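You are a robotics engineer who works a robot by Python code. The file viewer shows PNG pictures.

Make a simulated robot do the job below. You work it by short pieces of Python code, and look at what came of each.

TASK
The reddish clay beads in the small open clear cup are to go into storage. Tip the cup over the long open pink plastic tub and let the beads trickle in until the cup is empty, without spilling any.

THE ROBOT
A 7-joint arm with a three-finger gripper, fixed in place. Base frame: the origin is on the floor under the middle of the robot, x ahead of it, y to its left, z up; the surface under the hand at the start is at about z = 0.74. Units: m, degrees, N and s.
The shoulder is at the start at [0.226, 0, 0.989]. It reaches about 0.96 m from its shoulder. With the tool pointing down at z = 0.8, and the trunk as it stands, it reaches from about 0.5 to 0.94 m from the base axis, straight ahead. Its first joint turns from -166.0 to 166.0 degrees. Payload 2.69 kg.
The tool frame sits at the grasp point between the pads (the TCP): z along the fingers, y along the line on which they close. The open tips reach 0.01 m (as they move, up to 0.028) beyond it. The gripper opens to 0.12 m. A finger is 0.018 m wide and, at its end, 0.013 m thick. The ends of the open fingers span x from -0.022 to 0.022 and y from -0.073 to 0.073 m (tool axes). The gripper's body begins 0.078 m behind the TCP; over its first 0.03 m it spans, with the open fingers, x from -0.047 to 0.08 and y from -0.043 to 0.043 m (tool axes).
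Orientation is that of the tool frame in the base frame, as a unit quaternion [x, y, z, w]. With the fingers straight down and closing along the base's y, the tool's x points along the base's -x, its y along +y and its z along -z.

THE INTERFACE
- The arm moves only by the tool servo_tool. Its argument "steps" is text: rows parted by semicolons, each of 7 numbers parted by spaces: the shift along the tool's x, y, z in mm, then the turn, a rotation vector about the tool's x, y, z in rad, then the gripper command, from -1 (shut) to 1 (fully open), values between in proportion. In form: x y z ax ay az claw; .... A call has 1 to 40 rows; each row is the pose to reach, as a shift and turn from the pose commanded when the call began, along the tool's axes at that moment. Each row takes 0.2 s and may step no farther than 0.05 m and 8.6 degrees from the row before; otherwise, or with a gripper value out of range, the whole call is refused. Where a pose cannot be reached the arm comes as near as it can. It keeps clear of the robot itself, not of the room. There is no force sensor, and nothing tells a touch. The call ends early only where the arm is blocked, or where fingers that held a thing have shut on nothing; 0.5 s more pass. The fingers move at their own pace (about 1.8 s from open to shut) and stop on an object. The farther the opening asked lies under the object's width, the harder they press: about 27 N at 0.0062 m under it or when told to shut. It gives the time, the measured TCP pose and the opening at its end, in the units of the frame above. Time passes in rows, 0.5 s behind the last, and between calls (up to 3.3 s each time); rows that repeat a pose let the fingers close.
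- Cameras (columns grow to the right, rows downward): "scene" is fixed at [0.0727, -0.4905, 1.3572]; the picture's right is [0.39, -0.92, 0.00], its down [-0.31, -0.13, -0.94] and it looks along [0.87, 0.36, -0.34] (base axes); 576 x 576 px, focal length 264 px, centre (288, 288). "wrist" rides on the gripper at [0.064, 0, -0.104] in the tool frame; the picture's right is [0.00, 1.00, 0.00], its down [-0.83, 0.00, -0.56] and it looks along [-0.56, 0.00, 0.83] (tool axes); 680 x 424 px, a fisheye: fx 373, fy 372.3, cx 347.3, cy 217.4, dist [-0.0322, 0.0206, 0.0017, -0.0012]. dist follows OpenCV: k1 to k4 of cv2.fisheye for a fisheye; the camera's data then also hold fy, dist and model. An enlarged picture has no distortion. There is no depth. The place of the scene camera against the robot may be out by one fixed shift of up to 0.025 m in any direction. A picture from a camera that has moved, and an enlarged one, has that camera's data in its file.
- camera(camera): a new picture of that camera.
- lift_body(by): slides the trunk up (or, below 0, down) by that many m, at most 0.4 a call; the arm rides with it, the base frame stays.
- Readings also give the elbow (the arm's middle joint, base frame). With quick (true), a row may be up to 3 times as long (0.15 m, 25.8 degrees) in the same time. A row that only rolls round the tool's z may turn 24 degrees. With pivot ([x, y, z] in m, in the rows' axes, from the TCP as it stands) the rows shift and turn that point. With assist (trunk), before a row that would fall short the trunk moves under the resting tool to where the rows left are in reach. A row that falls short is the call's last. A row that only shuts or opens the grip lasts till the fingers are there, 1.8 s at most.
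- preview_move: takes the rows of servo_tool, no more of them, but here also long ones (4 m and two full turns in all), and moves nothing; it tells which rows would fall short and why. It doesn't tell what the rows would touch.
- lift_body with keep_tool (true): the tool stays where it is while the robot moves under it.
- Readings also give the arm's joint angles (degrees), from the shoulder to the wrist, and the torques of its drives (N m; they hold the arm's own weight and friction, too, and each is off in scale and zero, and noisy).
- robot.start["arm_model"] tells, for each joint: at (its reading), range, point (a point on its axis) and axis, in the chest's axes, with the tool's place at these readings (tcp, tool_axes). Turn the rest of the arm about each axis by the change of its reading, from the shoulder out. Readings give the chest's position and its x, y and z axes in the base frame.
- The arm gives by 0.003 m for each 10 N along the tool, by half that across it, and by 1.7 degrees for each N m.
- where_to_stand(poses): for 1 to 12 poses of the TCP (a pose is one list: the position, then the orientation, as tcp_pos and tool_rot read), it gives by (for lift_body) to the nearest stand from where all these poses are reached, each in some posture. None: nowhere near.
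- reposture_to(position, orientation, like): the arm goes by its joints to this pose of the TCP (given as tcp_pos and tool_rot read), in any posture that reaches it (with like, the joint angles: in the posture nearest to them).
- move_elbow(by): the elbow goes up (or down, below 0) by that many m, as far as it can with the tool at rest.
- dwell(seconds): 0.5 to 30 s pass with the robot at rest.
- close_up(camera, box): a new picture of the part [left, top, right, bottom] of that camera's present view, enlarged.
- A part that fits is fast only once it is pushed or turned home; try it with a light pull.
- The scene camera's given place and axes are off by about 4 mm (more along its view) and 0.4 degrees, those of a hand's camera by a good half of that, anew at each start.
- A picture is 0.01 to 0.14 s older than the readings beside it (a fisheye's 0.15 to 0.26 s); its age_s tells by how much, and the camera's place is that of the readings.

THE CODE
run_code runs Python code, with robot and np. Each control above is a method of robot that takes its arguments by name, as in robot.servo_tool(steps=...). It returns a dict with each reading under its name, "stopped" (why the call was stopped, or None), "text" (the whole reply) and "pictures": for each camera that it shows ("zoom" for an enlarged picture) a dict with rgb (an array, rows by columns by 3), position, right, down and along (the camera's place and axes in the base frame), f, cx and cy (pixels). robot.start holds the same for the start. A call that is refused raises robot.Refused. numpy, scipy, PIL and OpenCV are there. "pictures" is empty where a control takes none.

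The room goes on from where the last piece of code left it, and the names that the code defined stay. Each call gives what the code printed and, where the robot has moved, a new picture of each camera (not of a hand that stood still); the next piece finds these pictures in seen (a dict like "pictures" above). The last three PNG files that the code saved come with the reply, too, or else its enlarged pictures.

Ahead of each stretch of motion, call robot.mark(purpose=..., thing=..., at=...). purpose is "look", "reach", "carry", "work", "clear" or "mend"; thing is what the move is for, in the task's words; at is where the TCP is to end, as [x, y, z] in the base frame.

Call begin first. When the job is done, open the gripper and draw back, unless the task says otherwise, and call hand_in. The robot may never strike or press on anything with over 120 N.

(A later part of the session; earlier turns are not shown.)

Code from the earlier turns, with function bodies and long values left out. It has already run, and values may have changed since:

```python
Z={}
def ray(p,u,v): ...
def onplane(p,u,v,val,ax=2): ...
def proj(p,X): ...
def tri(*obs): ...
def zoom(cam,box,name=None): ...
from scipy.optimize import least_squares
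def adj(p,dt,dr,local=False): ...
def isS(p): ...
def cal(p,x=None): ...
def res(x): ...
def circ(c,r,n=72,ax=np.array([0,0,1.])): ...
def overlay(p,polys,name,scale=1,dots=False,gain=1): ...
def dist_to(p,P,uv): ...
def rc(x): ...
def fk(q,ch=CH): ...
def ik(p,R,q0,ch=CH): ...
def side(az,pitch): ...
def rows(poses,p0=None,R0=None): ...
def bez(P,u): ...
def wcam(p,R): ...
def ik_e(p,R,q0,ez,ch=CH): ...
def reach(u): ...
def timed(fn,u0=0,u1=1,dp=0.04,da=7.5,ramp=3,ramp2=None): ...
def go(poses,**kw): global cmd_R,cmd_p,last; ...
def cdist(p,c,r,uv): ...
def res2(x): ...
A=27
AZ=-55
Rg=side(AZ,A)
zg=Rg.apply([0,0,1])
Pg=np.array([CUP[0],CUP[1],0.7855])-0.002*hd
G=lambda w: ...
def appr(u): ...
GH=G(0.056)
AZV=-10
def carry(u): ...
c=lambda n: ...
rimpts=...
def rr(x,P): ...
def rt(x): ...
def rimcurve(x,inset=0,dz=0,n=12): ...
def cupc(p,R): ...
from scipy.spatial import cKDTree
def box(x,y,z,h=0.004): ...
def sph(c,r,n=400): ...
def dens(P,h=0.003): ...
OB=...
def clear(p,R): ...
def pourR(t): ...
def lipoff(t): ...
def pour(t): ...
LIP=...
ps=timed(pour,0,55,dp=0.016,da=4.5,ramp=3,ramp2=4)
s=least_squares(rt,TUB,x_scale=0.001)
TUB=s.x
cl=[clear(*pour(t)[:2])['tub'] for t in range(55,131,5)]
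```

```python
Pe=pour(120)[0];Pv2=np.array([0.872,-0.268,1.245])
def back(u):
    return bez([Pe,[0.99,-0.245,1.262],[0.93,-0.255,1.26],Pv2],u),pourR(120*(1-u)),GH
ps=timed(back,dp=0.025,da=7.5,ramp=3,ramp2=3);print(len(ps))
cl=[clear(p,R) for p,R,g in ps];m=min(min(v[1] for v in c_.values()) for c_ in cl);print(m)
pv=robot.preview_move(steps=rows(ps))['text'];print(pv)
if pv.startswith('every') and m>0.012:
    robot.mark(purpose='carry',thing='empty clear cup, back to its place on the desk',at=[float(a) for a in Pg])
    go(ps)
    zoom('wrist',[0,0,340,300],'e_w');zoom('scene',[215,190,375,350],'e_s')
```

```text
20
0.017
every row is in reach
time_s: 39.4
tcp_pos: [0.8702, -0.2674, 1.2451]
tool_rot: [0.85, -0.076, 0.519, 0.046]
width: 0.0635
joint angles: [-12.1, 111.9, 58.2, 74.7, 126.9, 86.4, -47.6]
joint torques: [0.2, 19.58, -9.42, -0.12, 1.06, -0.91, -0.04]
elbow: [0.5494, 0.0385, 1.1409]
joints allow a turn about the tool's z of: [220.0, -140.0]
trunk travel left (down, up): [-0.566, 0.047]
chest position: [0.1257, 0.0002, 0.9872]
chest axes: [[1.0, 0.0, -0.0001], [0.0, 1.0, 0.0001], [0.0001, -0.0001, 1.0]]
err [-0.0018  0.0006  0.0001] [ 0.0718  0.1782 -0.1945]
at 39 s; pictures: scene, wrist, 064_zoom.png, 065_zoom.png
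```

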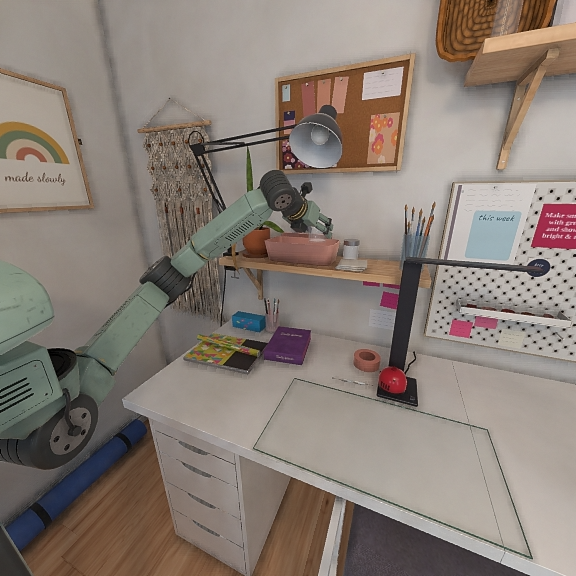

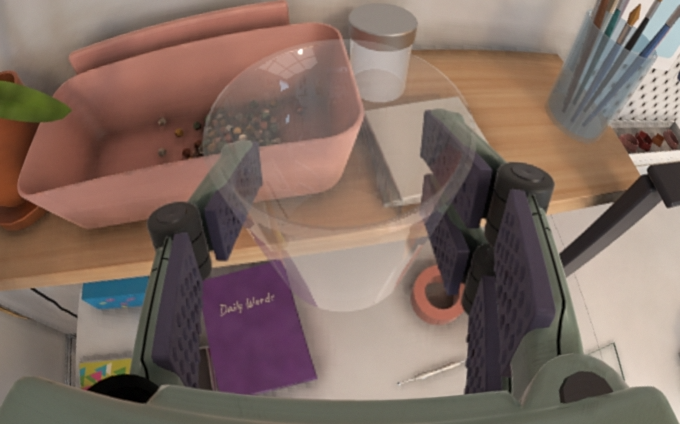

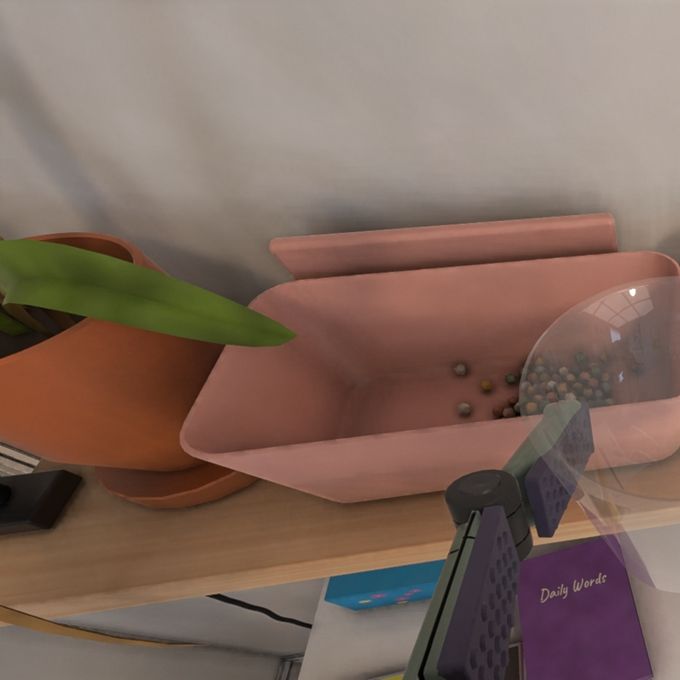

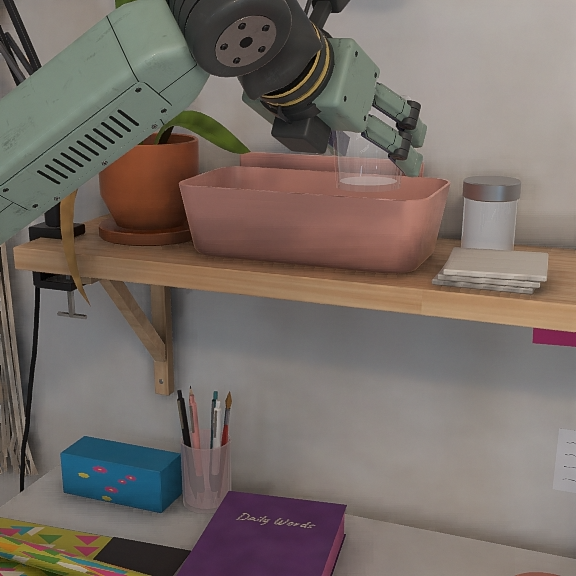

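```python
Pd=Pg+[0,0,0.0002]
def down(u):
    p=bez([Pv2,[0.73,-0.34,1.23],Pd+[0,0,0.20],Pd],u);s=3*u*u-2*u**3
    return p,side(AZV+(AZ-AZV)*s,A),GH
ps=timed(down,dp=0.04,da=6,ramp=3,ramp2=9);print(len(ps),[round(p[2],4) for p,R,g in ps[-5:]])
pv=robot.preview_move(steps=rows(ps))['text'];print(pv)
if pv.startswith('every'):
    robot.mark(purpose='carry',thing='empty clear cup, back to its place on the desk',at=[float(a) for a in Pd])
    go(ps)
    zoom('scene',[325,350,421,446],'put_s');zoom('wrist',[180,0,520,340],'put_w')
```

```text
21 [np.float64(0.8204), np.float64(0.8052), np.float64(0.7944), np.float64(0.7879), np.float64(0.7857)]
every row is in reach
time_s: 44.0
tcp_pos: [0.7047, -0.5081, 0.7854]
tool_rot: [0.756, -0.394, 0.465, 0.239]
width: 0.0635
joint angles: [-10.1, 70.5, 88.8, 104.0, 155.3, 49.2, -53.9]
joint torques: [-0.31, 15.62, -11.06, 4.15, 0.57, -0.38, -0.04]
elbow: [0.5675, 0.0249, 0.8674]
joints allow a turn about the tool's z of: [270.0, -170.0]
trunk travel left (down, up): [-0.566, 0.047]
chest position: [0.1255, 0.0004, 0.9869]
chest axes: [[1.0, 0.0, 0.0002], [0.0, 1.0, -0.0001], [-0.0002, 0.0001, 1.0]]
err [-0.0001 -0.0017 -0.0003] [ 0.134  -0.2595  0.1236]
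at 44 s; pictures: scene, wrist, 069_zoom.png, 070_zoom.png
```

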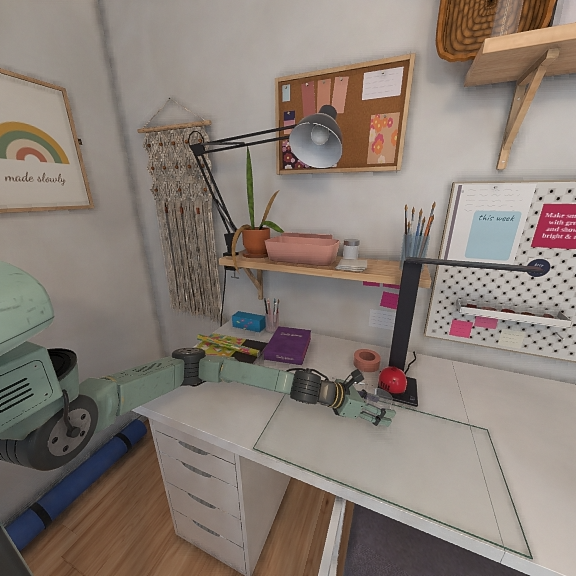

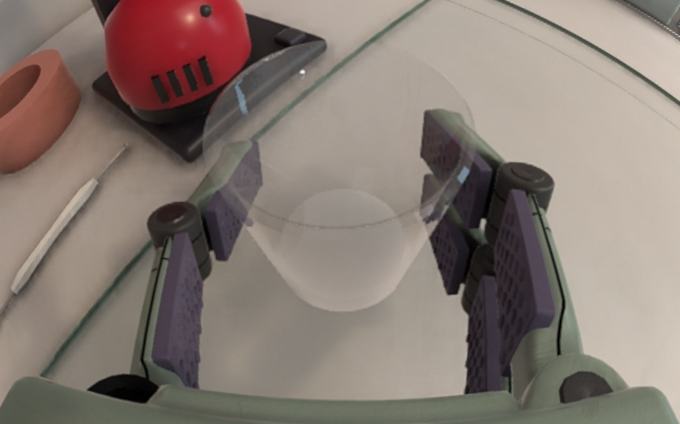

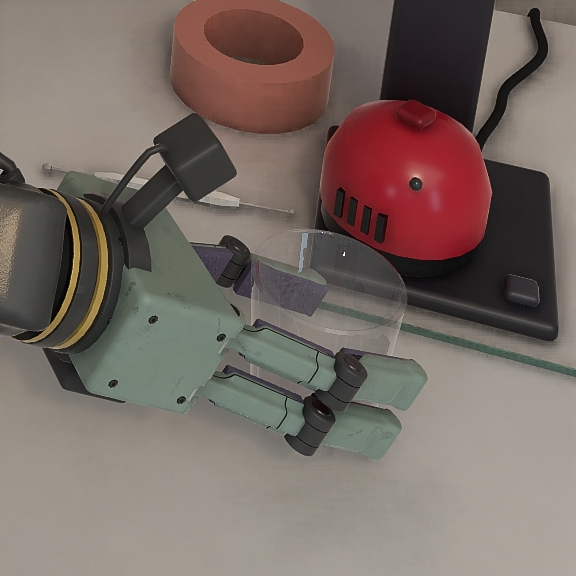

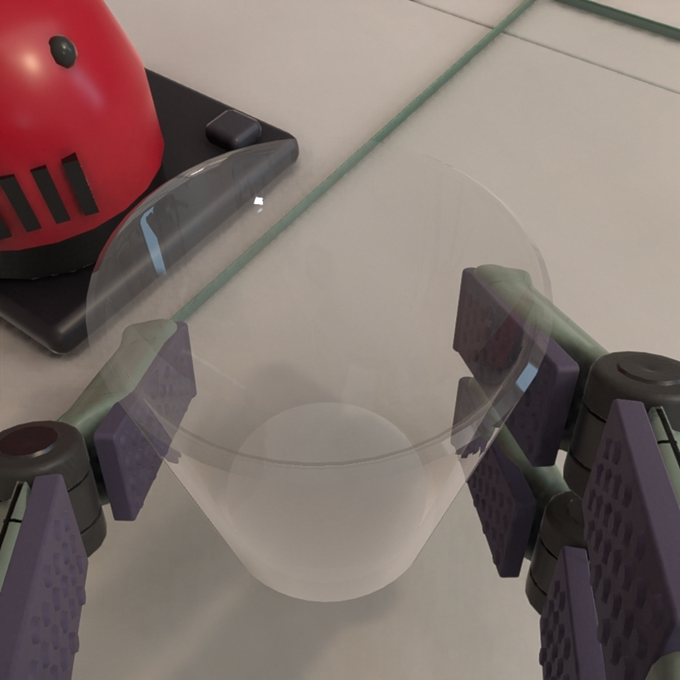

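```python
Pend=Pd-0.125*zg+[0,0,0.07]
def out(u): return bez([Pd,Pd-0.08*zg,Pend],u),Rg,1
ps=[(Pd,Rg,G(0.075)),(Pd,Rg,G(0.098))]+timed(out,dp=0.03,ramp=3,ramp2=3)
pv=robot.preview_move(steps=rows(ps))['text'];print(pv)
if pv.startswith('every'):
    robot.mark(purpose='clear',thing='empty clear cup',at=[float(a) for a in Pend])
    go(ps)
    zoom('scene',[330,350,426,446],'fin_cup');zoom('scene',[250,200,370,320],'fin_tub');zoom('scene',[110,290,396,576],'fin_desk')
```

```text
every row is in reach
time_s: 47.2
tcp_pos: [0.64, -0.4149, 0.912]
tool_rot: [0.756, -0.395, 0.462, 0.243]
width: 0.1195
joint angles: [-22.5, 80.0, 79.8, 127.2, 140.6, 62.4, -54.9]
joint torques: [-0.23, 13.99, -11.7, 1.95, 0.84, -0.72, -0.01]
elbow: [0.567, 0.1035, 0.9304]
joints allow a turn about the tool's z of: [270.0, -170.0]
trunk travel left (down, up): [-0.566, 0.047]
chest position: [0.1243, 0.0009, 0.9897]
chest axes: [[1.0, 0.0, 0.0], [0.0, 1.0, 0.0], [0.0, 0.0, 1.0]]
err [-0.0009  0.0003 -0.0004] [-0.0242  0.1533 -0.2584]
at 47 s; pictures: scene, wrist, 074_zoom.png, 075_zoom.png, 076_zoom.png
```

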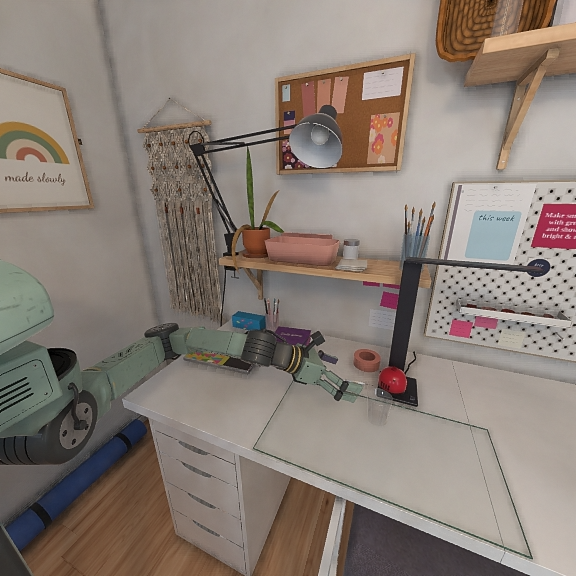

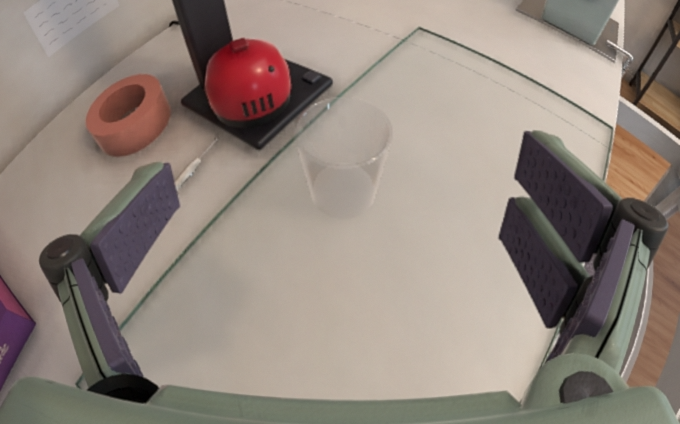

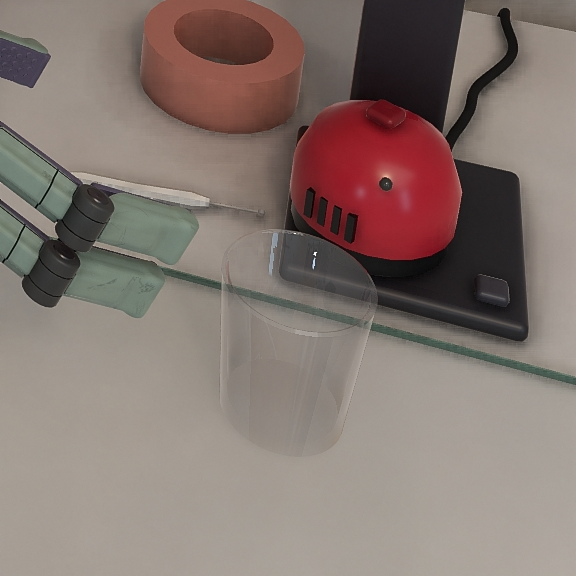

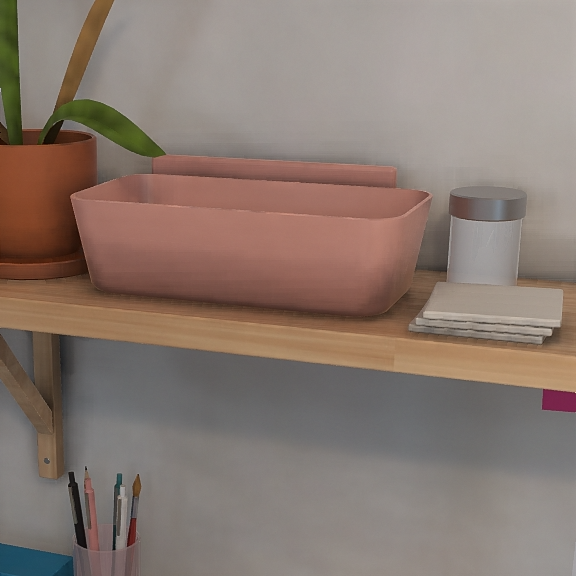

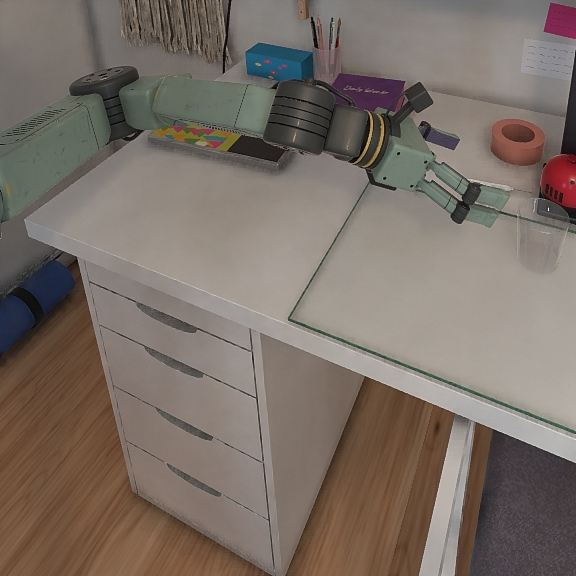

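Request:
hand_in()

```text
Handed in.
```

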